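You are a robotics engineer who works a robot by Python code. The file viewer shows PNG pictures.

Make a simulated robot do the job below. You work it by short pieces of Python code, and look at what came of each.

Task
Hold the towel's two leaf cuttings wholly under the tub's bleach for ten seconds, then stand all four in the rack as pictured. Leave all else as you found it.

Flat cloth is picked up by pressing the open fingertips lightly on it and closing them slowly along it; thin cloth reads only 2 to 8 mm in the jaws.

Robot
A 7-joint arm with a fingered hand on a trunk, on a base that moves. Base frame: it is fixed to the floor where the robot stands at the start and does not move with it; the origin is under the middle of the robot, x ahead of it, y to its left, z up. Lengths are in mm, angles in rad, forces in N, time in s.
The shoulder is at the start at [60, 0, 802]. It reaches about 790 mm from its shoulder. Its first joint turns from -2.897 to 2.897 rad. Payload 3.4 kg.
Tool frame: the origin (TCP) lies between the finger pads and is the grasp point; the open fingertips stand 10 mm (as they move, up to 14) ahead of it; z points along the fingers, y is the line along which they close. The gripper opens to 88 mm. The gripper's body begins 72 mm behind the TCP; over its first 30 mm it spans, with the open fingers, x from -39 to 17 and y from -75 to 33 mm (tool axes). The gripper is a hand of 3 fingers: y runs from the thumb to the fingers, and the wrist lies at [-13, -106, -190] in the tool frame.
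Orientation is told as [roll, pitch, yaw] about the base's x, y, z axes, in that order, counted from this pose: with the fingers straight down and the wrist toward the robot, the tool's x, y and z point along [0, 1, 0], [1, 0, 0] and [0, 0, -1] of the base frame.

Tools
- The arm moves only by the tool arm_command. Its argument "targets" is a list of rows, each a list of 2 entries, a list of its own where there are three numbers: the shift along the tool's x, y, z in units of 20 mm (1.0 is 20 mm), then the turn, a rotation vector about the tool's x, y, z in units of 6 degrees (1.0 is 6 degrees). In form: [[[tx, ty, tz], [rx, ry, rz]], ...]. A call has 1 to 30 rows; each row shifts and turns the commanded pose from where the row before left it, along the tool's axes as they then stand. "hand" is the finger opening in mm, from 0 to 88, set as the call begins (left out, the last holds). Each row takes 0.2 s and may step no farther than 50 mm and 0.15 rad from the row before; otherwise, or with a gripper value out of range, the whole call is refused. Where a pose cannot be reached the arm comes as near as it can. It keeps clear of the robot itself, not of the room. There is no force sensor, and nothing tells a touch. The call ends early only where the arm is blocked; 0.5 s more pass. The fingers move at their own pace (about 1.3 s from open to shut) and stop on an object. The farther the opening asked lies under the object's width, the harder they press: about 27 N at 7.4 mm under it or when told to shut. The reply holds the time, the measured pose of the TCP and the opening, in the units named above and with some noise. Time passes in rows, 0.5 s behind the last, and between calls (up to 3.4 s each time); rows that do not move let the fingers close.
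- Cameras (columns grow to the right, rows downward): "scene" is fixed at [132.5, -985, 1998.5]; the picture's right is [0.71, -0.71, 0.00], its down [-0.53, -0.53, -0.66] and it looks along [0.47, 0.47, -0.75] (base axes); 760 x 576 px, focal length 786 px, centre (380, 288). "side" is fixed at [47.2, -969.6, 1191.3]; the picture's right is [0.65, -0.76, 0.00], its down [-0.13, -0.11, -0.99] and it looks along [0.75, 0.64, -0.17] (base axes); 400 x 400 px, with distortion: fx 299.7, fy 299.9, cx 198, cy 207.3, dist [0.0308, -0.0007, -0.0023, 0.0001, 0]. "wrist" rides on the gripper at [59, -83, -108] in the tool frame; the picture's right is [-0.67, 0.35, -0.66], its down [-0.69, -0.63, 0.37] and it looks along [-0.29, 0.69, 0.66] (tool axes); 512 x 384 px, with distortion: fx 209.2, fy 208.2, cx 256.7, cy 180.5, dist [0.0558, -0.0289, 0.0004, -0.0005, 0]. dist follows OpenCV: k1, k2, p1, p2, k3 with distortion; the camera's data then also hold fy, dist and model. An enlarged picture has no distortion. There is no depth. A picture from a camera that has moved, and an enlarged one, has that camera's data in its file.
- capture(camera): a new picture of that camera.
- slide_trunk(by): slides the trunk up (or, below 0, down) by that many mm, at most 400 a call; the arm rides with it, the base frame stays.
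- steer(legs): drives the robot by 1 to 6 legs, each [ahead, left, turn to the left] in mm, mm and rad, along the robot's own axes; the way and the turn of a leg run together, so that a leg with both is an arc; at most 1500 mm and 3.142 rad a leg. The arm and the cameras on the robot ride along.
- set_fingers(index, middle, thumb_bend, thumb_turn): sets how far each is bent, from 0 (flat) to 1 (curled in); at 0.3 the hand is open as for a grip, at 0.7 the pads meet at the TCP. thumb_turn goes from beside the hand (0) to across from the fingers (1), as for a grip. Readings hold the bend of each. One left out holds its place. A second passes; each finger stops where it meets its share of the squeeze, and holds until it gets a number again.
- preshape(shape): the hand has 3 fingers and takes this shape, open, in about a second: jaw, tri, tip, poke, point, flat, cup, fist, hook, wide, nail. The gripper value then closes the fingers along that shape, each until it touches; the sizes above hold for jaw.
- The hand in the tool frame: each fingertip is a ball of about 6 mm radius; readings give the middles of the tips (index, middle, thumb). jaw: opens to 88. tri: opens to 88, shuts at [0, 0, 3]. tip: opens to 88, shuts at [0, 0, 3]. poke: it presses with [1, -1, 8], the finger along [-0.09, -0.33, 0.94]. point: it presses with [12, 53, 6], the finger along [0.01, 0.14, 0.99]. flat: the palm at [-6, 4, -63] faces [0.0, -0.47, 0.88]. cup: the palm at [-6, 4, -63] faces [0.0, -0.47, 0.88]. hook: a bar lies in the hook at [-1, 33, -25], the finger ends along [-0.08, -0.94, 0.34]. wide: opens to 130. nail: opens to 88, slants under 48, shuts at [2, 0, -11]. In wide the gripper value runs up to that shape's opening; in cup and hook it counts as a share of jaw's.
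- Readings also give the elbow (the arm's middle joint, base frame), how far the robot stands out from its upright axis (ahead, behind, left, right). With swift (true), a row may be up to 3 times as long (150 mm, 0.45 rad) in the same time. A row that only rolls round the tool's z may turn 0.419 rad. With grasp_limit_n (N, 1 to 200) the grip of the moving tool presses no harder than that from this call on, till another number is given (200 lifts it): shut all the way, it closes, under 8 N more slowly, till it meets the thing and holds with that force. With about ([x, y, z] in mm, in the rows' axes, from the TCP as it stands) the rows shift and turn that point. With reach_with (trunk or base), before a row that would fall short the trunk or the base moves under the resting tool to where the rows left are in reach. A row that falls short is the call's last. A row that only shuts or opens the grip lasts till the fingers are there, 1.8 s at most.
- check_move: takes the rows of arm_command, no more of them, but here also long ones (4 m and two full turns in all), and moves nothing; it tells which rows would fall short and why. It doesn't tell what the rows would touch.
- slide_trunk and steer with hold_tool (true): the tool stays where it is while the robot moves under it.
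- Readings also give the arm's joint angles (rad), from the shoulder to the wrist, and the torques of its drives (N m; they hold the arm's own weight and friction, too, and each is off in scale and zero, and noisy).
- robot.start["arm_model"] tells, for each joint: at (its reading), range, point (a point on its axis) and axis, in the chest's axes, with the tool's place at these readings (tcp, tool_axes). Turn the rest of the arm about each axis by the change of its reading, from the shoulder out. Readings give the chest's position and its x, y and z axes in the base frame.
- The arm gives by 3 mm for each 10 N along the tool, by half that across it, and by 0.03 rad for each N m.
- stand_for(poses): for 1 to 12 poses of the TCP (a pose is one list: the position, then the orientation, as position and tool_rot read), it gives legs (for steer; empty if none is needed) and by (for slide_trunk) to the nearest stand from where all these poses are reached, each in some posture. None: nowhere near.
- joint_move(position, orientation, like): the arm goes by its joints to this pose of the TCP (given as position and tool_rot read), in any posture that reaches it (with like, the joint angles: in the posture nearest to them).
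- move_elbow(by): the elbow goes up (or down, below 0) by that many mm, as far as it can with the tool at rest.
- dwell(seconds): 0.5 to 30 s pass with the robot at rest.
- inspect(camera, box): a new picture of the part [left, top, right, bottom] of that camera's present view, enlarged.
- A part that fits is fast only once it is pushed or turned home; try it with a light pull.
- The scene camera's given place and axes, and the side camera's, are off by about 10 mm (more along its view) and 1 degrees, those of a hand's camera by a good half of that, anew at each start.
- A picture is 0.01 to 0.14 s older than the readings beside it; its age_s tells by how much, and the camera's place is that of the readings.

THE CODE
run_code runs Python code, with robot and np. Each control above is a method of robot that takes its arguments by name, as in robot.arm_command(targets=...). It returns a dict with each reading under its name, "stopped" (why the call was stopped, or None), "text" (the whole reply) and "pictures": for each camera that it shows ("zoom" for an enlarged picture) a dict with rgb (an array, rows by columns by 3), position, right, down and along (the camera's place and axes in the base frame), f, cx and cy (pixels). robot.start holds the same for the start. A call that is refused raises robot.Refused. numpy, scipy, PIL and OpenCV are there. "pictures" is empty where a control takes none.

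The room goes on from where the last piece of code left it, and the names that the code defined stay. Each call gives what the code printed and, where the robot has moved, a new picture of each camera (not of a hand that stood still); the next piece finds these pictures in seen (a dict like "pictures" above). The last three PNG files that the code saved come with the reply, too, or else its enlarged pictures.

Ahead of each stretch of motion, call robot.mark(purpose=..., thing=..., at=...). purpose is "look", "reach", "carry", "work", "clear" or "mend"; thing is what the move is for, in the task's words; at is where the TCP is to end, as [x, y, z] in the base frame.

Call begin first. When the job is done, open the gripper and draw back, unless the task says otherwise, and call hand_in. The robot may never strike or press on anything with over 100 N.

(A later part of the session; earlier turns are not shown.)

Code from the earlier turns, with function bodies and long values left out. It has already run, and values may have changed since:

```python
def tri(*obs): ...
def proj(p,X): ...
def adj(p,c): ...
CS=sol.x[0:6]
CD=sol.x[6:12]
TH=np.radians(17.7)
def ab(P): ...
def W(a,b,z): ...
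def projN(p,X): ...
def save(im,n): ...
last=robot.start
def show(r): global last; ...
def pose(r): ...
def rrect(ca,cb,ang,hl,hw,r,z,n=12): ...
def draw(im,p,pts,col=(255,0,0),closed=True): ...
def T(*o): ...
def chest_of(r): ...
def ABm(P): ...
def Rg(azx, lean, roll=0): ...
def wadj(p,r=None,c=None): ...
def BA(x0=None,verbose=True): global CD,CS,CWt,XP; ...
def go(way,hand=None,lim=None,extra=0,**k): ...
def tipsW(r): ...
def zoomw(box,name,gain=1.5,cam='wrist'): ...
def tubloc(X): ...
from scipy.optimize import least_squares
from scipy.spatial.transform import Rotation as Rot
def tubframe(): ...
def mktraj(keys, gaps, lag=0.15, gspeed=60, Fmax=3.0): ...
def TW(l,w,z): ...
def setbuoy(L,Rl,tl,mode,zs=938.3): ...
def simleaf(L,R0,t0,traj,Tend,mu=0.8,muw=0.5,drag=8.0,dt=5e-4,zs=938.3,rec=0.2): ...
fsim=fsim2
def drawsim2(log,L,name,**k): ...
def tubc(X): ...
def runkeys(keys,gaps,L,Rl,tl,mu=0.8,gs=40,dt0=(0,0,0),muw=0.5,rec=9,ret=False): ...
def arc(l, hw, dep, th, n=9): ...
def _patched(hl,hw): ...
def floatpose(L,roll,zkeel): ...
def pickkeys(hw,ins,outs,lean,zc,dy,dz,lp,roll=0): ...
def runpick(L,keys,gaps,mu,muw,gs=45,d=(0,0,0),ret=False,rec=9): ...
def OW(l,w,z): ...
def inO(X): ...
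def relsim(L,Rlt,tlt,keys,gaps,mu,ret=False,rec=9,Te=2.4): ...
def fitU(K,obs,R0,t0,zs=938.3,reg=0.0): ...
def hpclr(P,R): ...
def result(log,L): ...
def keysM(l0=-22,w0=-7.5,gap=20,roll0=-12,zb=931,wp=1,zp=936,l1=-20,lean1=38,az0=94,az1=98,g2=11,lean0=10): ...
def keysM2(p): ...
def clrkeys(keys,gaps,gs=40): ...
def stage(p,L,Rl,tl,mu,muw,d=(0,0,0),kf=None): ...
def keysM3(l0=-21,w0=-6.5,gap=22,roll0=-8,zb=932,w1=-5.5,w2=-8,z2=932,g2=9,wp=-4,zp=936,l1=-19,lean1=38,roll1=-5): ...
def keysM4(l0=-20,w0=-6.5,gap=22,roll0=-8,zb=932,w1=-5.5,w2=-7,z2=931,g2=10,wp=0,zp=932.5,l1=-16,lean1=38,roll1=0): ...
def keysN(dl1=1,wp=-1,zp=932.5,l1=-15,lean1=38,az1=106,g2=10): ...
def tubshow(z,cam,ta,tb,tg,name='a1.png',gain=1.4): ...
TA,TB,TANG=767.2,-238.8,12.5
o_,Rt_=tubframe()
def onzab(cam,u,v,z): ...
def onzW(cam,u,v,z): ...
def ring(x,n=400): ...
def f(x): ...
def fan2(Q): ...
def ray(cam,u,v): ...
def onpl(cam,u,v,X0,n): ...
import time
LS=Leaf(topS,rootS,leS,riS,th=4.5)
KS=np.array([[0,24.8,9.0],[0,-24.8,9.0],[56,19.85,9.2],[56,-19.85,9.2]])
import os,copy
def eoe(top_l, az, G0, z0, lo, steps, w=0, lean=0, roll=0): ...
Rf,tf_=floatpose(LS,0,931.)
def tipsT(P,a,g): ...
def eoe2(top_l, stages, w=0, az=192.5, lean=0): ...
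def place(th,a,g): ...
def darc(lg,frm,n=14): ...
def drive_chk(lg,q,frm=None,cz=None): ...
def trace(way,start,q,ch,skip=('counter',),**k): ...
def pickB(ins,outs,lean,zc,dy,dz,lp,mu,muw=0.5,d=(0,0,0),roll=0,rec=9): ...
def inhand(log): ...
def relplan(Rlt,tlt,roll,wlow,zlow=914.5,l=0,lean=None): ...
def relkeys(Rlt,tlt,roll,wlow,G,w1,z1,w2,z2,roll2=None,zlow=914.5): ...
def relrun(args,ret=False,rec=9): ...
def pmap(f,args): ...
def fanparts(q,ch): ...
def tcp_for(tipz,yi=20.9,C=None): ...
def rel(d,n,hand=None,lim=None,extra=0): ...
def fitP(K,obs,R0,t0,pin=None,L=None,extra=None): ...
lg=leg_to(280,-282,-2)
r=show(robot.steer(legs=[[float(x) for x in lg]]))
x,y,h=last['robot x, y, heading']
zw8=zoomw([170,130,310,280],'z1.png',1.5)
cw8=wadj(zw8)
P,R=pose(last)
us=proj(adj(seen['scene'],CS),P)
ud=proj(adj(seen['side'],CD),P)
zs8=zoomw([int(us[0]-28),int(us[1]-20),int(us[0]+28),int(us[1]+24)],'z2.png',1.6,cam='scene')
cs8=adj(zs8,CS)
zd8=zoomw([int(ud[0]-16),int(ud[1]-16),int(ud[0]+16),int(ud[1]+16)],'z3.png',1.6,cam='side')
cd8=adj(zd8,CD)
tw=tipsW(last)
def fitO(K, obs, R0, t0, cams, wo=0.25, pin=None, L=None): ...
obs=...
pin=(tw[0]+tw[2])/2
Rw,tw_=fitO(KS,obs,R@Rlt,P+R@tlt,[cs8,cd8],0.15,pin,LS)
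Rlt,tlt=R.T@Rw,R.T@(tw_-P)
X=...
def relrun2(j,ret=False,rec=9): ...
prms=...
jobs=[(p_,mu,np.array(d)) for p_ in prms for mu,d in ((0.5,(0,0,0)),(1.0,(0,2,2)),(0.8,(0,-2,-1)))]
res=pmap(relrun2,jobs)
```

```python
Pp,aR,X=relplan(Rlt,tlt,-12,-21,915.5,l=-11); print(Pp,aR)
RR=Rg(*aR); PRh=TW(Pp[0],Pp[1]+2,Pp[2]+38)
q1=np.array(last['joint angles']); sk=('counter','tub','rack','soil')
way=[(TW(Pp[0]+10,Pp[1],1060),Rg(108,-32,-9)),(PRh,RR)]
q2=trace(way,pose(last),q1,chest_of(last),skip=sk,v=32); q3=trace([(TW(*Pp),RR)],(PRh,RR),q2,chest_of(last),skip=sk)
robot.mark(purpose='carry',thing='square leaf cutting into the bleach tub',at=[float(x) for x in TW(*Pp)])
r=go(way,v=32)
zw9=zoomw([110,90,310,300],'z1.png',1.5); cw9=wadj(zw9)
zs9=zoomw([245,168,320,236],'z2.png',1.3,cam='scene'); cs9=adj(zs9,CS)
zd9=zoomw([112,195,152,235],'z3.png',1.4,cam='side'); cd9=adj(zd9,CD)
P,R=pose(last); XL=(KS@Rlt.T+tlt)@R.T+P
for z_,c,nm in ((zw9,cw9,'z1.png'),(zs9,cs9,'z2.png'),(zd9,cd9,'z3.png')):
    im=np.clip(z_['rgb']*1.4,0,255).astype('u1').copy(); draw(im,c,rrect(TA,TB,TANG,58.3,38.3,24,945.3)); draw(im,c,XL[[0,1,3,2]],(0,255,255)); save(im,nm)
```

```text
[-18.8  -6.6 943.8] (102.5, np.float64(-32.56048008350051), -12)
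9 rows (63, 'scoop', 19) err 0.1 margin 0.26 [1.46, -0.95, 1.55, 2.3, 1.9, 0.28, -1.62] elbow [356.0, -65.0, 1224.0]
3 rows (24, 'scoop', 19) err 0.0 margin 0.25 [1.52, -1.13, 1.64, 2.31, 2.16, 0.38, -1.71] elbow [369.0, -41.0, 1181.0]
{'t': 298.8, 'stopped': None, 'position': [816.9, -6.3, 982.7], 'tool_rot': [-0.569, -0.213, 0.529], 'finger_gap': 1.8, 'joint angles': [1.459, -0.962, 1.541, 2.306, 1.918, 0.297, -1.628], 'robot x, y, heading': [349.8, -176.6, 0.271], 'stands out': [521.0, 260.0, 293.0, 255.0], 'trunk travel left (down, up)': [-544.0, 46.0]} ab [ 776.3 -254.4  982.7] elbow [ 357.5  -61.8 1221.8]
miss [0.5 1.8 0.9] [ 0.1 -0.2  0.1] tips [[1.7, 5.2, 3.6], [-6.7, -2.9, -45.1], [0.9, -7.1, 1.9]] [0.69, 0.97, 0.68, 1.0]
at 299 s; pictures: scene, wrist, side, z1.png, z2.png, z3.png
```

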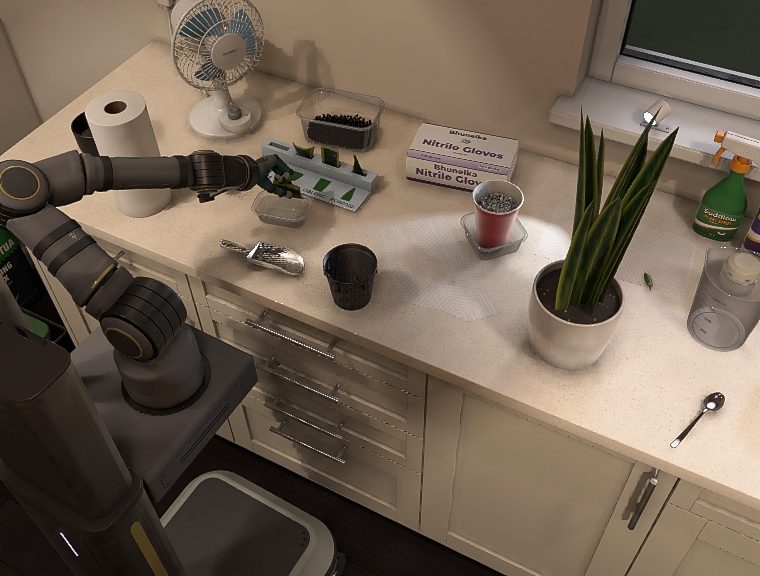

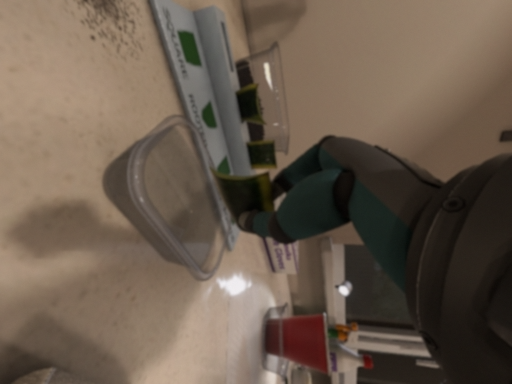

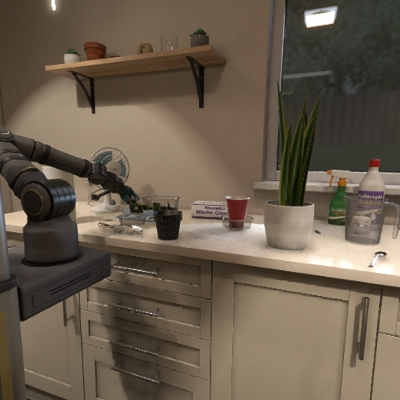

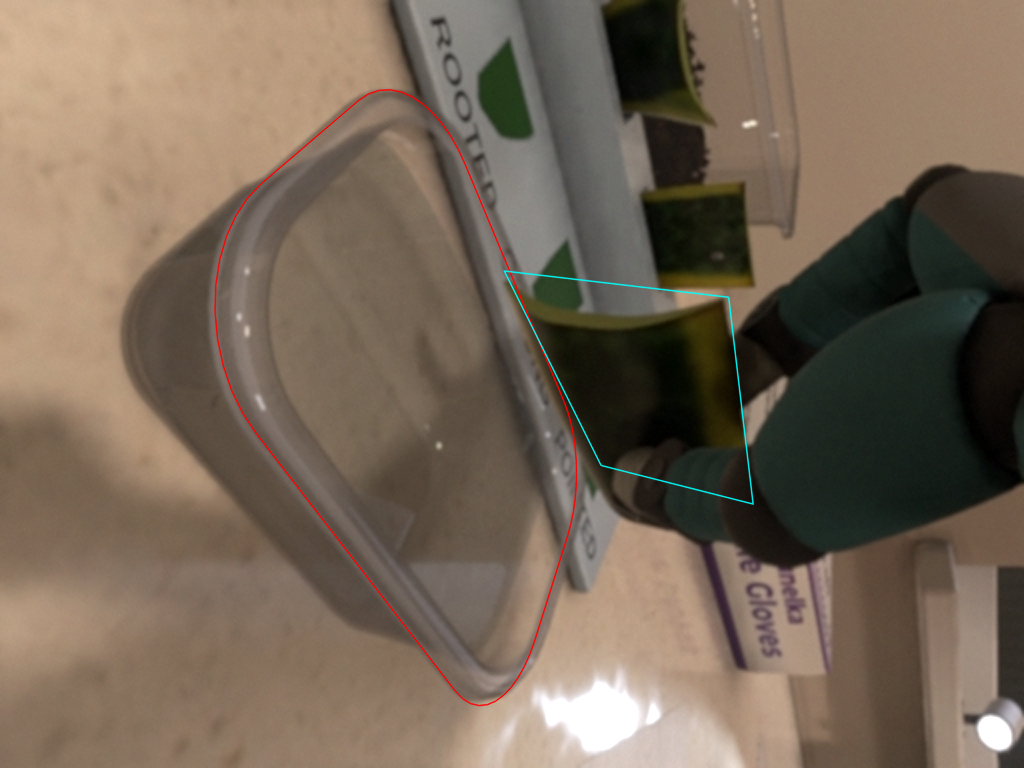

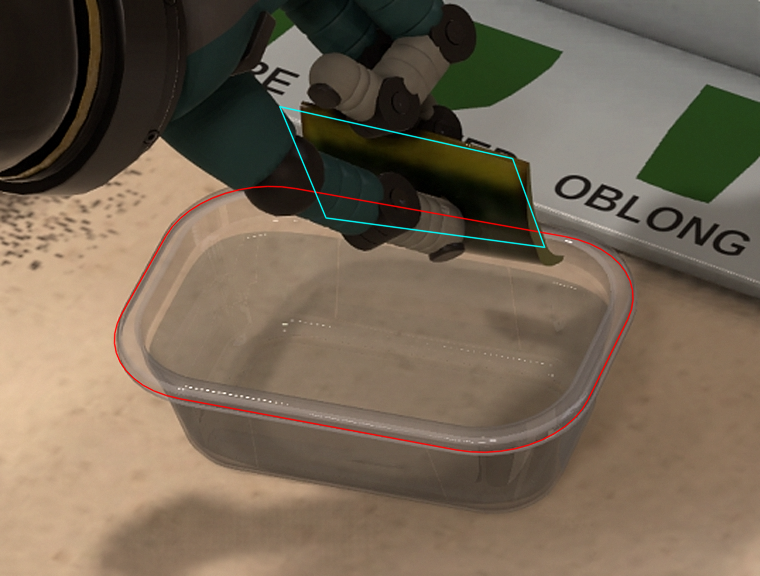

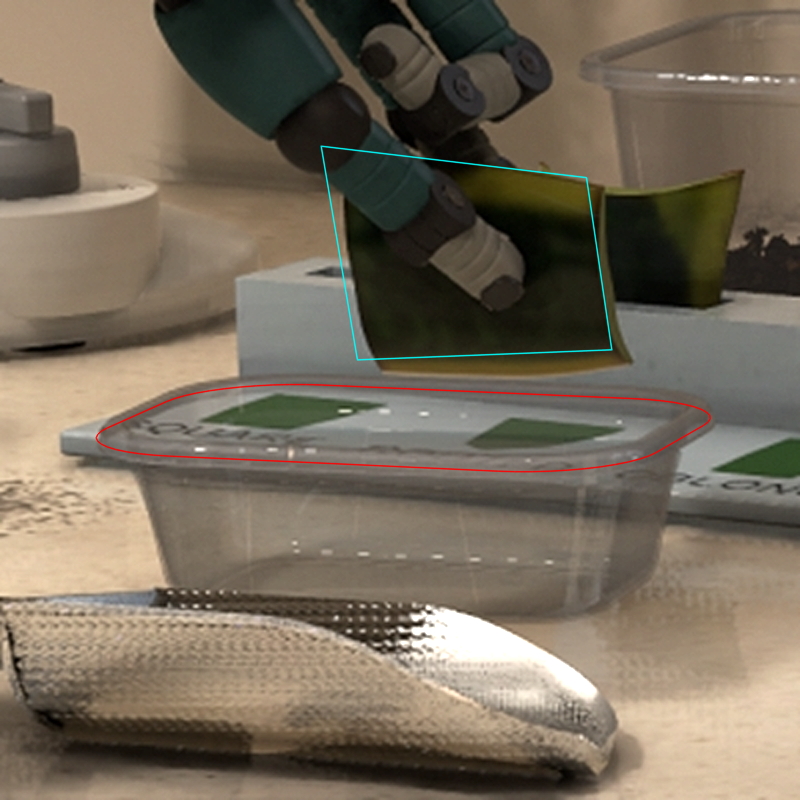

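```python
tw=tipsW(last)
print('c3',T((cs9,530,162),(cd9,605,186)),ab(XL[3])); print('c2',T((cs9,563,260),(cd9,633,365)),ab(XL[2]))
def shiftfit(obs):
    def f(x):
        res=[]
        for X,cam,u,v in obs:
            pr=proj(cam,X+x); sc=np.linalg.norm(X-np.array(cam['position']))/cam['f']; res+=[(pr[0]-u)*sc,(pr[1]-v)*sc]
        return np.r_[res,x*0.08]
    o=least_squares(f,np.zeros(3),diff_step=1e-3); print('shift',ab(o.x),'tub frame',(Rt_.T@o.x).round(1),np.round(o.fun[:-3],1)); return o.x
sh=shiftfit([(XL[3],cs9,530,162),(XL[3],cd9,605,186),(XL[2],cs9,563,260),(XL[2],cd9,633,365),(XL[1],cs9,302,102),(XL[0],cd9,380,372)])
print([proj(c,tw[2]).round() for c in (cs9,cd9)])
print({k:proj(cw9,v).round().tolist() for k,v in XP.items() if k[:3] in('pRo','pOb')})
print(tubloc(XL+sh).round(1),tubloc(P[None]+sh).round(1))
```

```text
c3 (array([ 784.2, -276.6,  995.1]), [0.1, 0.1]) [ 781.5 -273.8  997.1]
c2 (array([ 794.7, -275.4,  956.3]), [0.1, 0.1]) [ 793.6 -271.2  959.3]
shift [ 3.5 -2.7 -2.8] tub frame [-3.4 -2.8 -2.8] [ 0.4  0.1  0.5  0.8  0.1 -2.1 -0.1 -0.7 -0.7  2.1 -0.3 -0.1]
[array([428., 223.]), array([482., 267.])]
{'pRo1': [510.0, 39.0], 'pRo2': [534.0, 135.0], 'pOb1': [567.0, 239.0], 'pOb2': [583.0, 304.0]}
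[[ 15.3 -23.2 951.8]
 [ 15.3  -7.7 999. ]
 [-40.7 -21.5 956.5]
 [-40.7  -9.2 994.3]] [[-20.6  -8.3 979.9]]
at 299 s; pictures: none, as the robot has not moved
```

```python
def relT(d,n,hand=None,lim=None,extra=0): return rel(Rt_@np.array(d,float),n,hand,lim,extra)
P,R=pose(last)
r=go([(P+Rt_@np.array([1.5,1.5,-36.0]),R)],n=7)
zs10=zoomw([245,168,320,236],'z2.png',1.3,cam='scene'); cs10=adj(zs10,CS)
zd10=zoomw([112,195,152,235],'z3.png',1.4,cam='side'); cd10=adj(zd10,CD)
zw10=zoomw([150,110,330,300],'z1.png',1.5)
for z_,c,nm in ((zs10,cs10,'z2.png'),(zd10,cd10,'z3.png')):
    im=np.clip(z_['rgb']*1.4,0,255).astype('u1').copy(); draw(im,c,rrect(TA,TB,TANG,58.3,38.3,24,945.3)); save(im,nm)
print(tubloc(tipsW(last)).round(1))
```

```text
{'t': 300.7, 'stopped': None, 'position': [813.9, -6.2, 943.9], 'tool_rot': [-0.569, -0.212, 0.529], 'finger_gap': 1.8, 'joint angles': [1.499, -1.145, 1.632, 2.33, 2.164, 0.391, -1.698], 'robot x, y, heading': [349.8, -176.6, 0.271], 'stands out': [518.0, 260.0, 317.0, 255.0], 'trunk travel left (down, up)': [-544.0, 46.0]} ab [ 773.5 -253.4  943.9] elbow [ 364.7  -37.9 1176. ]
miss [-1.  -0.1 -2.8] [-0.  0.  0.] tips [[1.7, 5.2, 3.6], [-6.7, -2.9, -45.1], [-0.2, -7.9, 1.5]] [0.69, 0.97, 0.68, 1.0]
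[[-16.1  -8.9 941.1]
 [  3.1   8.6 984. ]
 [-16.6   4.5 941.1]]
at 301 s; pictures: scene, wrist, side, z1.png, z2.png, z3.png
```

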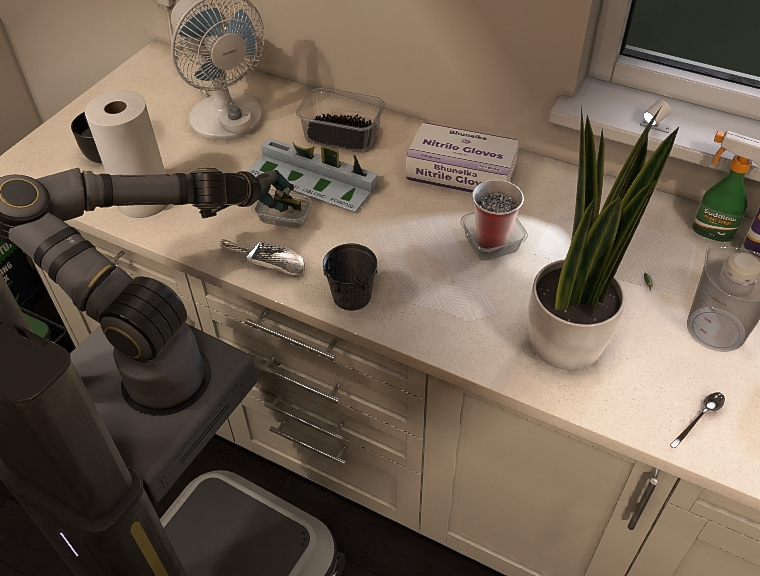

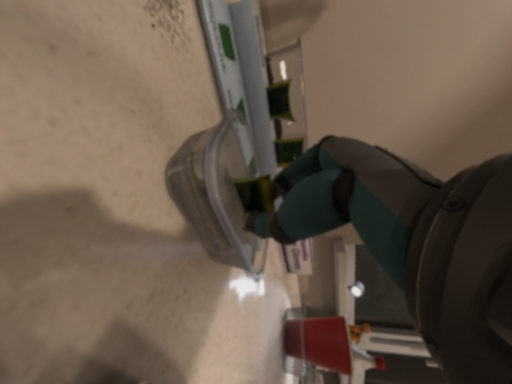

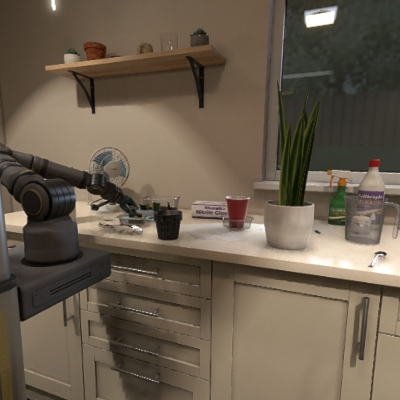

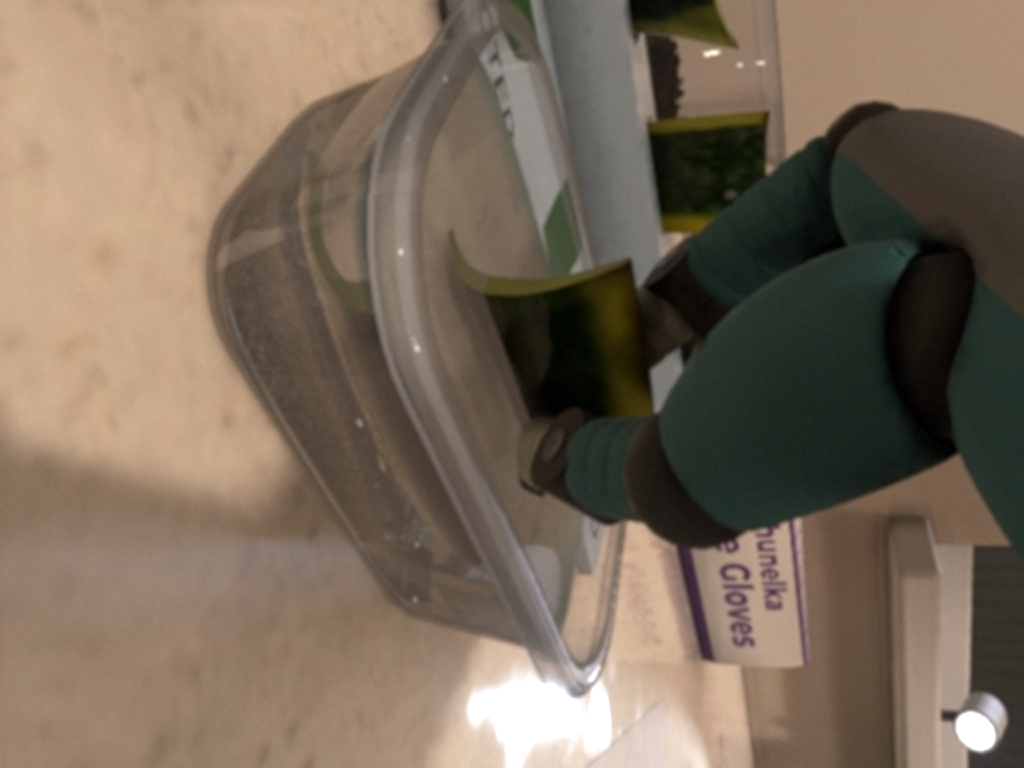

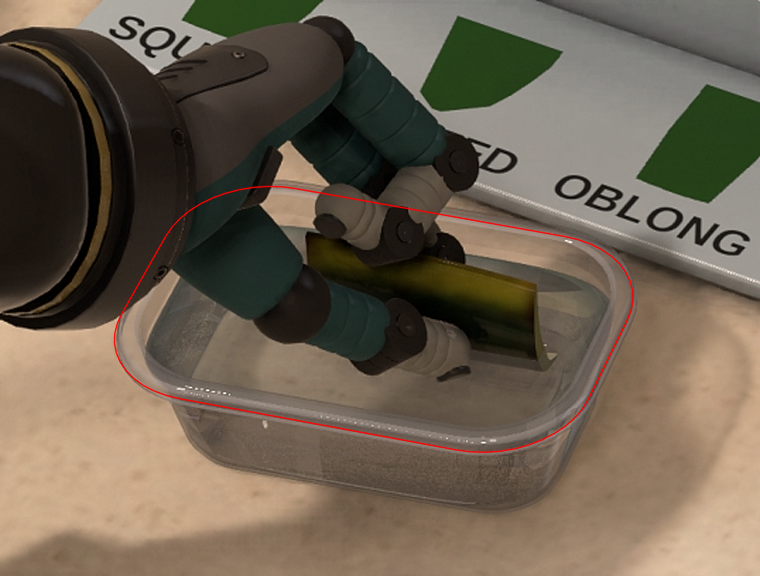

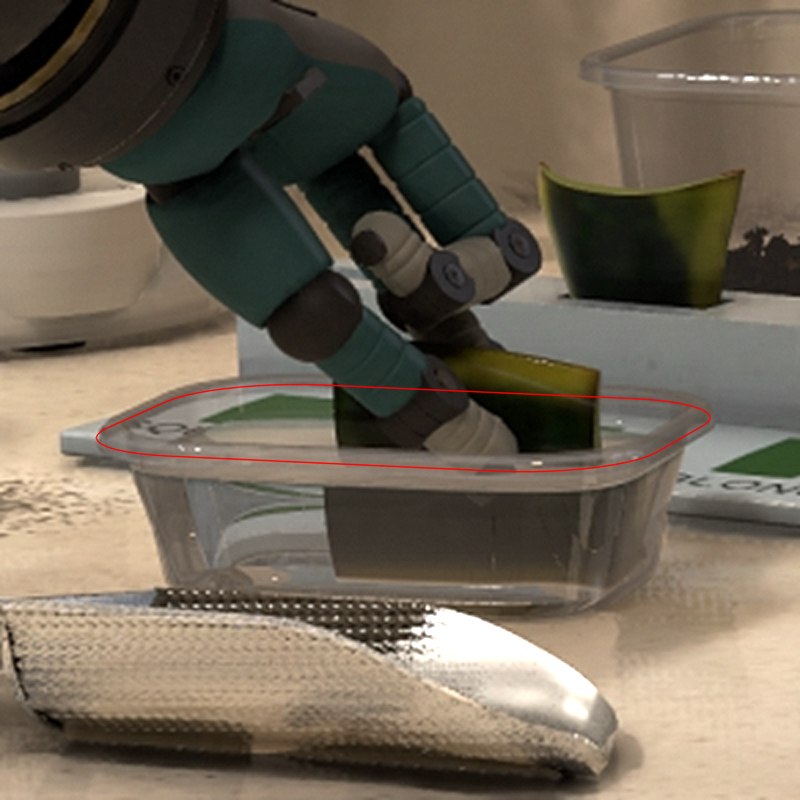

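```python
def rowsT(steps):
    R=pose(last)[1]; return [[(R.T@(Rt_@np.array(s,float))/20).tolist(),[0,0,0]] for s in steps]
P,R=pose(last); Pt=tubloc(P[None])[0]; Rt_l=Rt_.T@R
steps=[(0,0,0),(0,1,0.5),(0,1.5,1),(0,3.5,3.5),(0,4,4),(0,4,4),(0,2,5),(0,0,6),(0,0,5)]
S=fsim(16,16); c=Pt.copy()
for s in steps: c=c+s; print((tubc(c+S[:,:3]@Rt_l.T)-S[:,3]).min().round(1),end=' ')
r=show(robot.arm_command(targets=rowsT(steps),hand=16))
zs11=zoomw([252,183,318,234],'z2.png',1.3,cam='scene'); cs11=adj(zs11,CS)
zd11=zoomw([112,200,152,235],'z3.png',1.4,cam='side'); cd11=adj(zd11,CD)
zw11=zoomw([110,110,310,310],'z1.png',1.5); cw11=wadj(zw11)
```

```text
4.2 3.6 3.0 3.2 3.6 3.4 4.9 10.5 15.4 {'t': 303.6, 'stopped': None, 'position': [800.8, -14.4, 974.0], 'tool_rot': [-0.569, -0.213, 0.531], 'finger_gap': 16.6, 'joint angles': [1.4, -1.007, 1.52, 2.382, 2.007, 0.328, -1.681], 'robot x, y, heading': [349.8, -176.6, 0.271], 'stands out': [507.0, 260.0, 300.0, 255.0], 'trunk travel left (down, up)': [-544.0, 46.0]} ab [ 758.5 -257.2  974. ] elbow [ 342.1  -56.5 1213.1]
at 304 s; pictures: scene, wrist, side, z2.png, z3.png, z1.png
```

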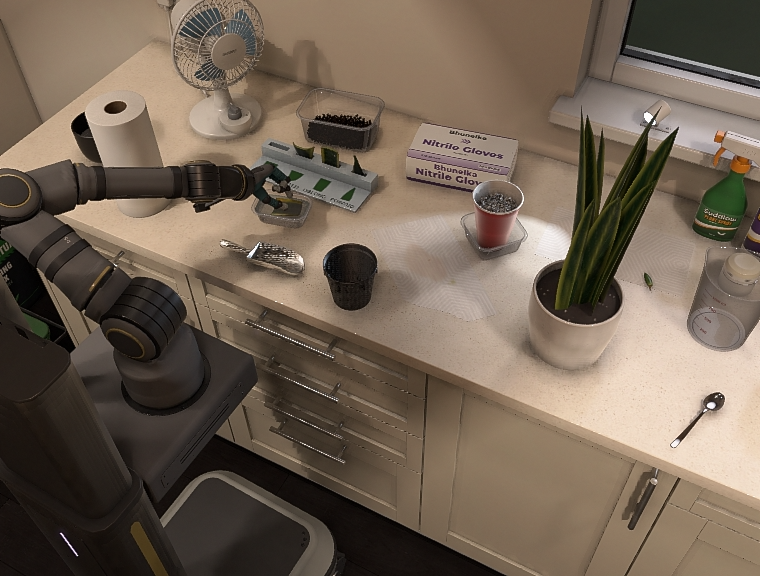

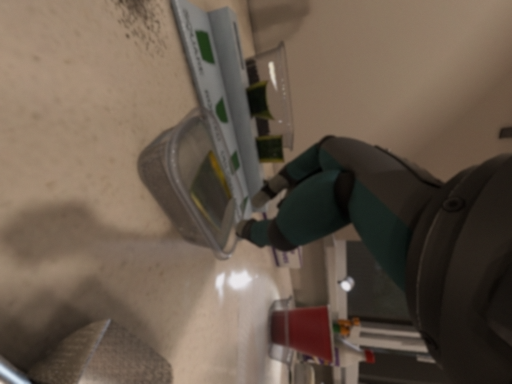

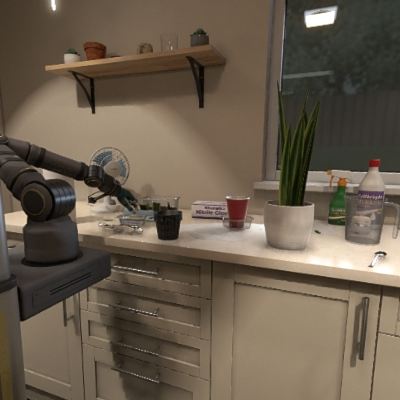

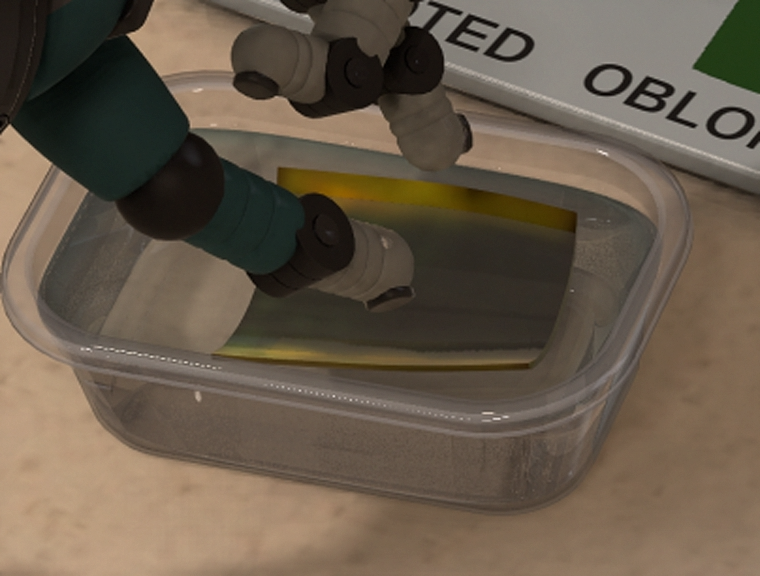

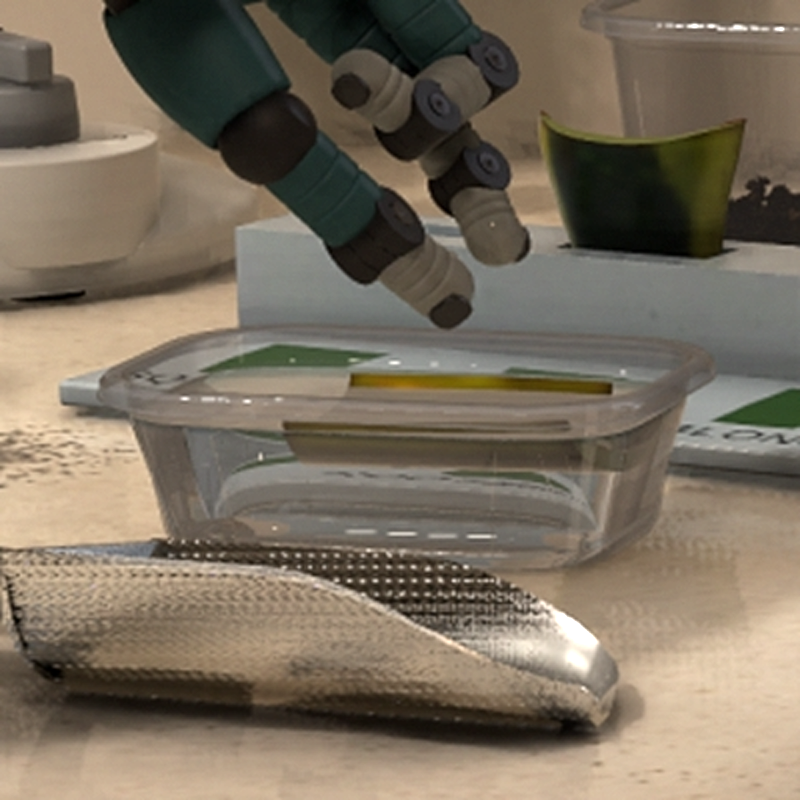

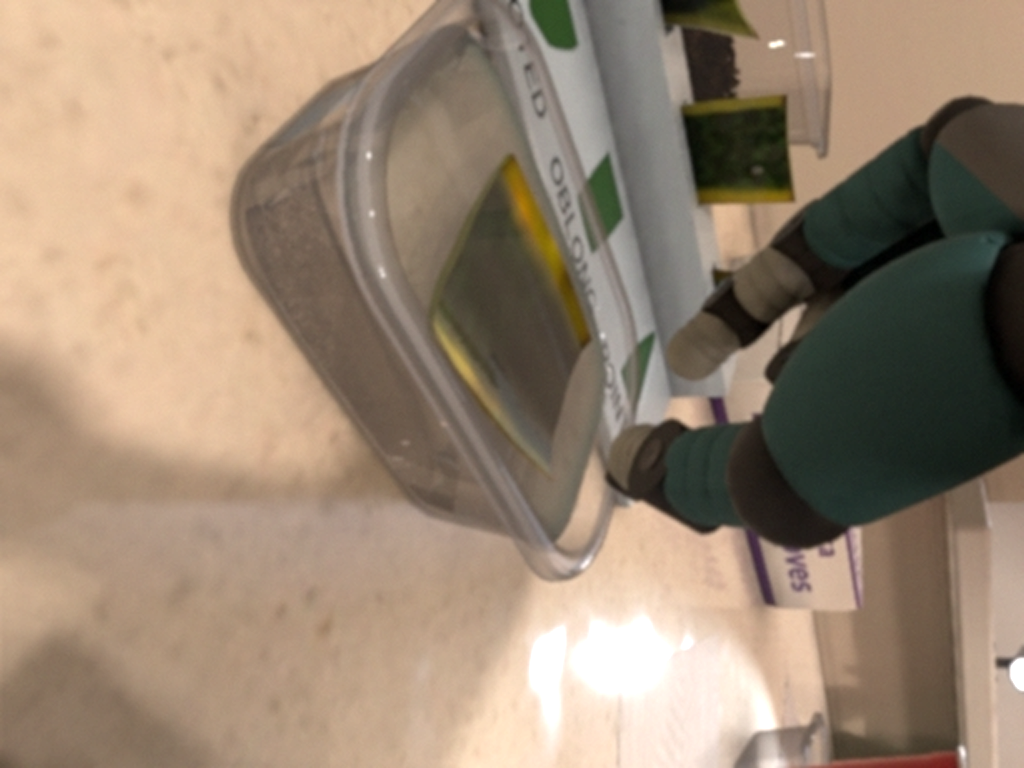

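```python
for i,s_,d_ in [(0,(278,167),(350,375)),(2,(577,212),(611,383)),(3,(529,368),(568,423)),(1,(212,354),(283,422))]:
    X,e=tri((cs11,*s_),(cd11,*d_)); print(i,tubloc(X[None]).round(1),e)
for i,s_,w_ in [(0,(278,167),(513,154)),(3,(529,368),(551,476)),(1,(212,354),(430,318))]:
    X,e=tri((cs11,*s_),(cw11,*w_)); print('sw',i,tubloc(X[None]).round(1),e)
# tub outline fit on the scene picture (outer rim)
rim=[(2,270),(10,318),(45,355),(150,381),(300,408),(470,436),(540,432),(600,398),(640,350),(680,262),(692,215),(680,172),(640,140),(560,121),(200,70)]
def tubfit(cam,pts,hl=59.3,hw=39.3,rr=24,z=945):
    def f(x):
        u,v=projN(cam,np.vstack([np.linspace(a_,b_,12) for a_,b_ in zip(rrect(x[0],x[1],x[2],x[3],x[4],rr,z),np.roll(rrect(x[0],x[1],x[2],x[3],x[4],rr,z),-1,0))]))
        Q_=np.c_[u,v]; res=[]
        for p_ in pts:
            a_=Q_; b_=np.roll(Q_,-1,0); ab_=b_-a_; t_=np.clip(((p_-a_)*ab_).sum(1)/((ab_**2).sum(1)+1e-9),0,1); res.append(np.linalg.norm(a_+ab_*t_[:,None]-p_,axis=1).min())
        return res
    o=least_squares(f,[TA,TB,TANG,hl,hw],diff_step=1e-4); return o.x.round(1),np.round(o.fun,1)
print(tubfit(cs11,np.array(rim,float)))
print([proj(c,x).round().tolist() for c in (cs11,cd11,cw11) for x in tipsW(last)[[0,2]]])
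```

```text
0 [[ 22.1 -24.1 939.8]] [0.1, 0.1]
2 [[-34.1 -26.  940.2]] [0.1, 0.1]
3 [[-39.7  14.9 940.3]] [0.2, 0.2]
1 [[ 15.8  25.6 940.2]] [0.0, 0.0]
sw 0 [[ 21.3 -22.5 941.2]] [0.1, 0.1]
sw 3 [[-39.2  14.  940. ]] [0.4, 0.4]
sw 1 [[ 16.5  23.8 939.3]] [0.6, 0.6]
(array([ 768.8, -238.8,   13.3,   57.8,   40.8]), array([2.4, 2.5, 0.2, 0.1, 1. , 0.2, 2.2, 2.2, 2.9, 1.7, 3.1, 1.1, 0.9, 1.9, 0.8]))
[[422.0, 142.0], [371.0, 266.0], [485.0, 240.0], [436.0, 285.0], [688.0, 349.0], [642.0, 458.0]]
at 304 s; pictures: none, as the robot has not moved
```

```python
KW=np.array([TW(22.1,-24.1,939.8),TW(15.8,25.6,940.2),TW(-34.1,-26,940.2),TW(-39.7,14.9,940.3)])
TA,TB,TANG=768.3,-238.9,12.8; o_,Rt_=tubframe(); Kt=tubloc(KW); print(Kt.round(1))
topc=(Kt[0]+Kt[1])/2; rootc=(Kt[2]+Kt[3])/2; ax_=(rootc-topc); ax_[2]=0; ax_/=np.linalg.norm(ax_)
RL0=np.c_[ax_,np.cross([0,0,1],ax_),[0,0,1]]; tL0=np.r_[topc[:2],931.]; YAW=np.degrees(np.arctan2(-ax_[1],-ax_[0])); print(YAW,tL0)
LSs=copy.deepcopy(LS); print(setbuoy(LSs,Rf,tf_,'shell'))
def chain(stages,outer='thumb',t0=None,ax=None,yaw=None):
    # stage: (gap, inner tip position along the leaf from its top, inner tip z, roll (outer tip lower), dur, rest)
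    t0=tL0 if t0 is None else t0; ax=ax_ if ax is None else ax; yaw=YAW if yaw is None else yaw
    az=TANG+yaw+(0 if outer=='thumb' else 180); sg=-1 if outer=='thumb' else 1; keys=[]; gaps=[]; t=0
    for k,(g,l,z,ro,dur,rest) in enumerate(stages):
        a=(az,0,sg*ro); th_,in_=tipsT(np.zeros(3),a,max(g,4.5)); inner=in_ if outer=='thumb' else th_
        P=np.r_[(t0+ax*l)[:2],z]-inner
        if k==0: keys=[(0,P+[0,0,15],a),(dur,P,a),(dur+rest,P,a)]; gaps=[(0,g)]; t=dur+rest
        else: gaps.append((t,g)); keys+=[(t+0.1,keys[-1][1],keys[-1][2]),(t+0.1+dur,P,a),(t+0.1+dur+rest,P,a)]; t+=0.1+dur+rest
    return keys,gaps
def runchain(j,ret=False,rec=9):
    stg,outer,L,mu,d=j; keys,gaps=chain(stg,outer); keys=[(t_,P_+d,a_) for t_,P_,a_ in keys]
    if ret: return runkeys(keys,gaps,L,RL0,tL0,mu=mu,muw=min(mu,0.4),ret=True,rec=rec)
    o=runkeys(keys,gaps,L,RL0,tL0,mu=mu,muw=min(mu,0.4)); return o
stg=[(14,40,930,0,0.8,0.6),(37,39,930,9,0.5,1.0),(20,39,931,14,0.4,0.3),(10,40,944,8,0.5,0.3),(-6,42,952,0,0.4,0.2),(-6,42,990,0,0.6,0.1)]
for nm,outer in (('a1.png','thumb'),('a2.png','index')):
    log=runchain((stg,outer,LS,0.4,np.zeros(3)),True,0.35); print(result(log,LS)); drawsim2(log,LS,nm,ax=(0,2),s=2.0)
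```

```text
[[ 22.3 -23.2 939.8]
 [ 16.3  26.6 940.2]
 [-33.9 -24.8 940.2]
 [-39.3  16.2 940.3]]
6.135881631568676 [ 19.3   1.7 931. ]
(np.float64(0.9171153193482994), array([-0.,  0.,  0.]))
(np.True_, array([19.8,  0. ,  2.2]), array([-0.,  0.,  1.]), array([-0.,  1., -0.]))
(np.False_, array([22.3, -0.5, 58.6]), array([ 0., -1., -0.]), array([-0.,  0., -1.]))
at 304 s; pictures: a1.png, a2.png
```

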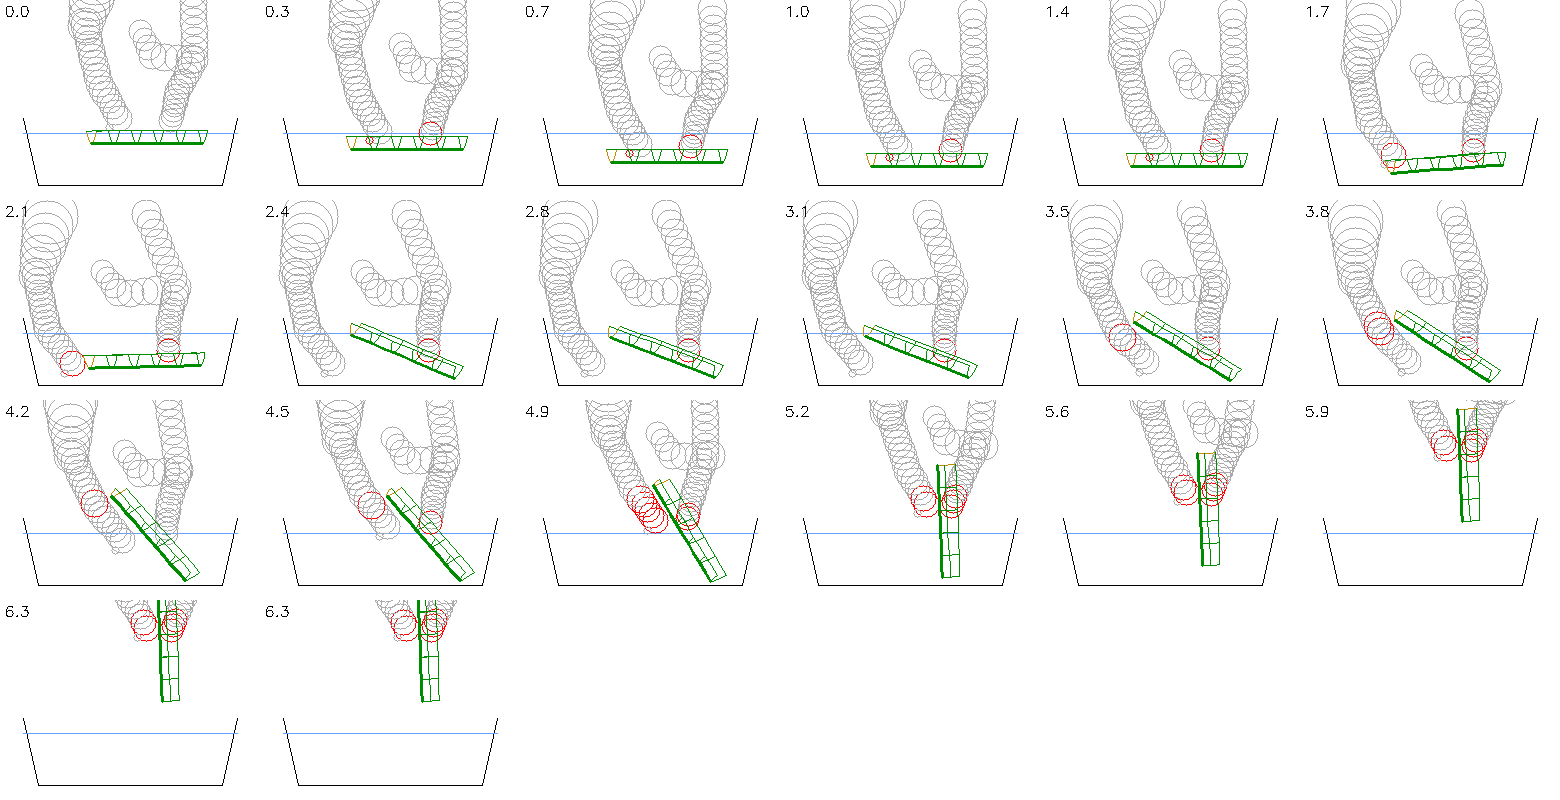

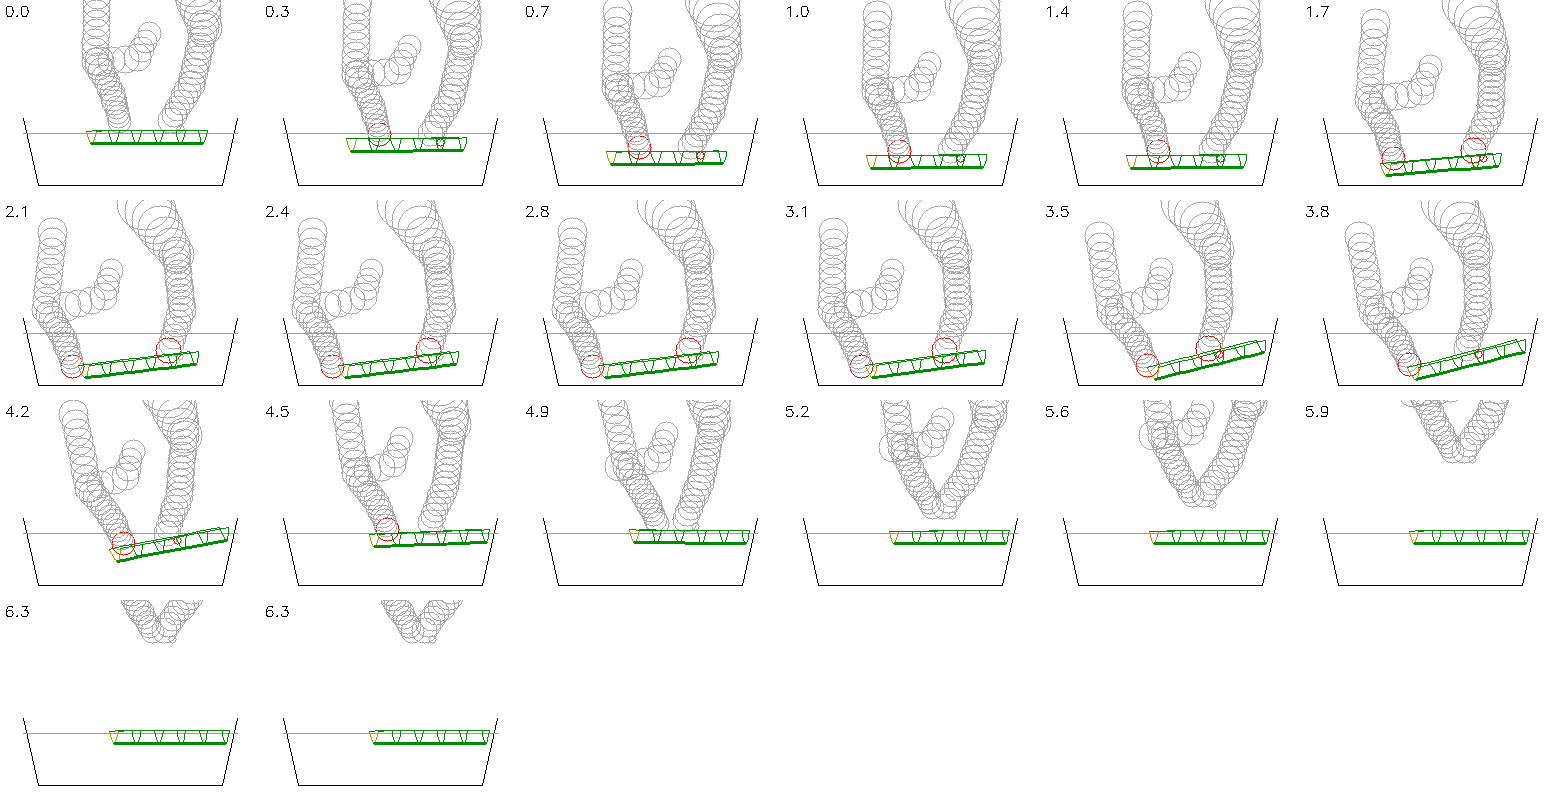

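```python
q1=np.array(last['joint angles']); ch=chest_of(last); sk=('counter','tub','rack','soil')
for az in (19,199):
  for mid in ([],[(TW(-10,5,975),Rg(102+(az-102)*0.4,-8,-4))],[(TW(-10,5,975),Rg(102+(az-102)*0.5,-25,-6))]):
    pe=(TW(-8,0,955),Rg(az,0,0)); q2=trace(mid+[pe],pose(last),q1,ch,skip=sk)
    pf=(TW(0,0,928),Rg(az,0,-12 if az<100 else 12)); q3=trace([pf],pe,q2,ch,skip=sk)
    q4=trace([(TW(0,0,1020),Rg(az,0,0)),(W(927,-128,1020),Rg(90,0)),(W(927,-128,958),Rg(90,0))],pf,q3,ch,skip=sk); print()
```

```text
14 rows (47, 'scoop', 22) err 0.1 margin 0.02 [2.09, -0.55, 2.29, 1.79, 2.84, -0.93, -1.48] elbow [443.0, -159.0, 1281.0]
3 rows (51, 'roll', 13) err 0.0 margin 0.05 [1.96, -0.73, 2.25, 1.81, 2.75, -0.91, -1.26] elbow [441.0, -116.0, 1251.0]
16 rows (57, 'roll', 13) err 336.9 margin 0.02 [2.61, -0.65, 2.55, 1.32, 2.84, -0.61, -2.81] elbow [506.0, -208.0, 1261.0]

15 rows (49, 'scoop', 22) err 0.1 margin 0.02 [1.78, -1.45, 1.44, 1.79, 0.96, 1.21, 0.81] elbow [435.0, -36.0, 1108.0]
3 rows (49, 'roll', 10) err 0.1 margin 0.02 [1.67, -1.45, 1.59, 1.81, 0.72, 1.02, 1.1] elbow [408.0, -26.0, 1103.0]
16 rows (53, 'roll', 10) err 0.1 margin 0.07 [2.26, -1.01, 2.11, 1.22, 0.96, 0.71, -0.2] elbow [513.0, -125.0, 1196.0]

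15 rows (49, 'scoop', 22) err 0.1 margin 0.02 [2.09, -0.55, 2.29, 1.79, 2.84, -0.93, -1.48] elbow [443.0, -159.0, 1281.0]
3 rows (51, 'roll', 13) err 0.0 margin 0.05 [1.96, -0.73, 2.25, 1.81, 2.75, -0.91, -1.26] elbow [441.0, -116.0, 1251.0]
16 rows (57, 'roll', 13) err 336.9 margin 0.02 [2.61, -0.65, 2.55, 1.32, 2.84, -0.61, -2.81] elbow [506.0, -208.0, 1261.0]

17 rows (49, 'scoop', 22) err 0.1 margin 0.15 [2.57, -1.01, 2.01, 1.36, 1.28, 1.86, -2.51] elbow [550.0, -188.0, 1198.0]
3 rows (49, 'scoop', 23) err 0.0 margin 0.2 [2.38, -1.02, 1.93, 1.49, 1.24, 1.66, -2.51] elbow [531.0, -150.0, 1196.0]
22 rows (56, 'scoop', 23) err 0.1 margin 0.07 [2.16, -1.28, 1.69, 1.22, 1.45, 0.94, -0.32] elbow [512.0, -93.0, 1141.0]

17 rows (49, 'scoop', 22) err 0.1 margin 0.18 [2.6, -0.96, 2.07, 1.36, 1.23, 1.82, -2.49] elbow [548.0, -195.0, 1206.0]
3 rows (49, 'scoop', 23) err 0.0 margin 0.24 [2.41, -0.97, 1.99, 1.49, 1.18, 1.62, -2.49] elbow [529.0, -158.0, 1206.0]
22 rows (56, 'scoop', 23) err 0.1 margin 0.1 [2.16, -1.25, 1.74, 1.22, 1.4, 0.91, -0.31] elbow [512.0, -96.0, 1148.0]

17 rows (49, 'scoop', 22) err 0.1 margin 0.09 [2.54, -1.07, 1.92, 1.36, 1.36, 1.92, -2.52] elbow [553.0, -180.0, 1186.0]
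3 rows (49, 'scoop', 23) err 0.0 margin 0.14 [2.35, -1.1, 1.84, 1.49, 1.32, 1.73, -2.53] elbow [534.0, -140.0, 1181.0]
22 rows (56, 'scoop', 23) err 0.1 margin 0.02 [2.15, -1.33, 1.63, 1.22, 1.51, 0.98, -0.32] elbow [513.0, -91.0, 1132.0]
at 304 s; pictures: none, as the robot has not moved
```

```python
stgB=[(14,40,930,0,0.8,0.4),(42,39,931,-2,0.6,0.4),(42,39,931,9,0.4,0.8),(21,39,932,18,0.5,0.3),(10,40,945,12,0.5,0.3),(-6,42,953,4,0.4,0.2),(-6,42,990,0,0.6,0.1)]
log=runchain((stgB,'index',LS,0.4,np.zeros(3)),True,0.35); print(result(log,LS)); drawsim2(log,LS,'a1.png',ax=(0,2),s=2.0)
jobs=[(stgB,'index',L,mu,np.array(d)) for L,mu,d in [(LS,0.12,(0,0,0)),(LS,1.0,(0,0,0)),(LSs,0.5,(0,0,0)),(LS,0.5,(2,2.5,1.5)),(LS,0.5,(-2,-2.5,-1.5)),(LSs,0.15,(2,-2,0))]]
t0=time.time(); res=pmap(runchain,jobs)
for j,r_ in zip(jobs,res): print(j[2] is LS,j[3:],r_)
print(time.time()-t0)
```

```text
(np.True_, array([21.5, -0.8,  2.2]), array([ 0.1, -0. ,  1. ]), array([ 0., -1., -0.]))
True (0.12, array([0, 0, 0])) (True, [22.7, -2.9], -32, [0.0, -1.0, -0.1], 0.09, 1.2)
True (1.0, array([0, 0, 0])) (False, [23.1, 1.2], -90, [-0.0, 0.0, -1.0], 0.53, 1.2)
False (0.5, array([0, 0, 0])) (True, [17.0, -0.1], -1, [-0.0, -1.0, -0.0], 0.62, 1.2)
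True (0.5, array([2. , 2.5, 1.5])) (True, [16.5, -7.7], -9, [0.2, -1.0, -0.1], 0.38, 0.4)
True (0.5, array([-2. , -2.5, -1.5])) (False, [26.0, 2.9], 90, [0.0, -0.0, -1.0], 1.21, 1.0)
False (0.15, array([ 2, -2,  0])) (True, [23.9, 4.8], -2, [-0.1, -1.0, 0.0], 0.36, -0.4)
41.71338224411011
at 304 s; pictures: a1.png
```

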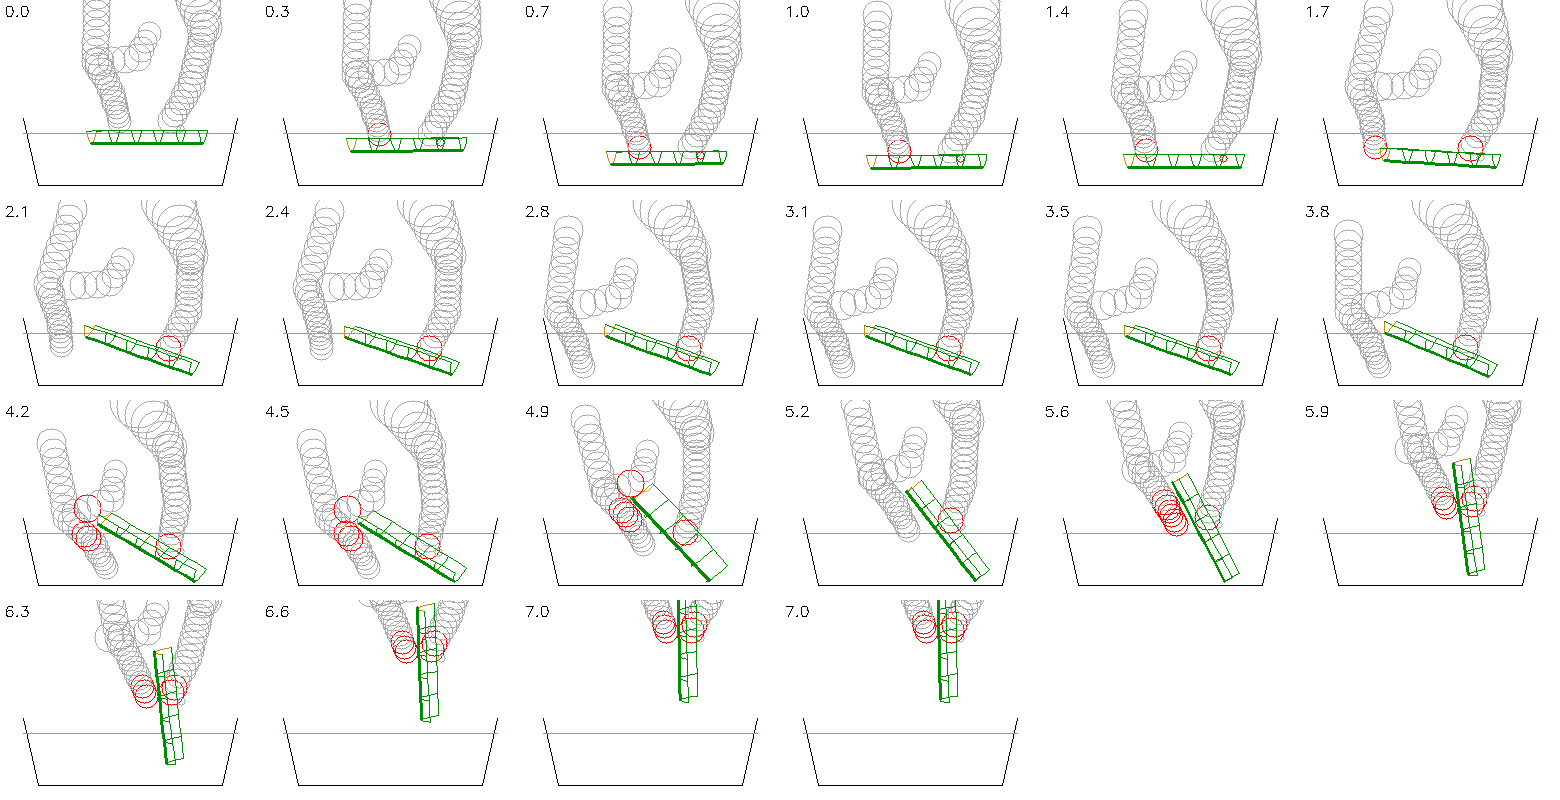

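```python
conds=[(LS,0.12,(0,0,0)),(LS,1.0,(0,0,0)),(LSs,0.5,(0,0,0)),(LS,0.5,(2,2,1.5)),(LS,0.5,(-2,-2,-1.5)),(LSs,0.2,(2,-2,0))]
S0=[(42,39,931,8,0.9,0.8)]
cands={'a':[(17,41,939,16,0.6,0.2),(-6,44,951,8,0.5,0.2),(-6,44,985,4,0.5,0.0)],
       'b':[(22,40,937,16,0.5,0.2),(11,42,947,14,0.4,0.2),(-6,44,953,6,0.4,0.2),(-6,44,985,4,0.5,0.0)],
       'c':[(22,40,938,22,0.5,0.2),(11,42,948,22,0.4,0.2),(-6,44,953,12,0.4,0.2),(-6,44,985,4,0.5,0.0)]}
def evalc(cands,conds,S0):
    jobs=[(S0+c,'index',L,mu,np.array(d)) for c in cands.values() for L,mu,d in conds]; res=pmap(runchain,jobs); k=0
    for nm in cands:
        print(nm,[ (('Y' if r_[0] else 'N'),r_[1],r_[4],r_[5]) for r_ in res[k:k+len(conds)]]); k+=len(conds)
t0=time.time(); evalc(cands,conds,S0); print(time.time()-t0)
```

```text
a [('Y', [23.8, -1.2], 0.13, 2.1), ('Y', [18.3, -1.7], 2.44, 2.1), ('Y', [19.4, -1.8], 0.23, 2.1), ('Y', [14.4, -3.9], 0.26, 1.2), ('Y', [23.3, 1.3], 0.26, 2.7), ('Y', [16.9, -0.5], 0.22, 0.5)]
b [('Y', [23.8, -3.1], 0.18, 2.1), ('Y', [15.1, -0.6], 2.24, 2.1), ('Y', [15.9, -2.0], 0.31, 2.1), ('Y', [12.2, -3.2], 0.3, 1.2), ('Y', [19.4, 0.4], 0.25, 2.7), ('Y', [14.3, 0.3], 0.25, 0.5)]
c [('Y', [18.6, -4.4], 0.05, 2.1), ('Y', [15.1, -1.2], 2.34, 2.1), ('Y', [15.0, -1.8], 0.22, 2.1), ('Y', [12.5, -2.1], 0.29, 1.2), ('Y', [17.9, -0.3], 0.2, 2.7), ('Y', [13.9, 0.6], 0.15, 0.5)]
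77.01059770584106
at 304 s; pictures: none, as the robot has not moved
```

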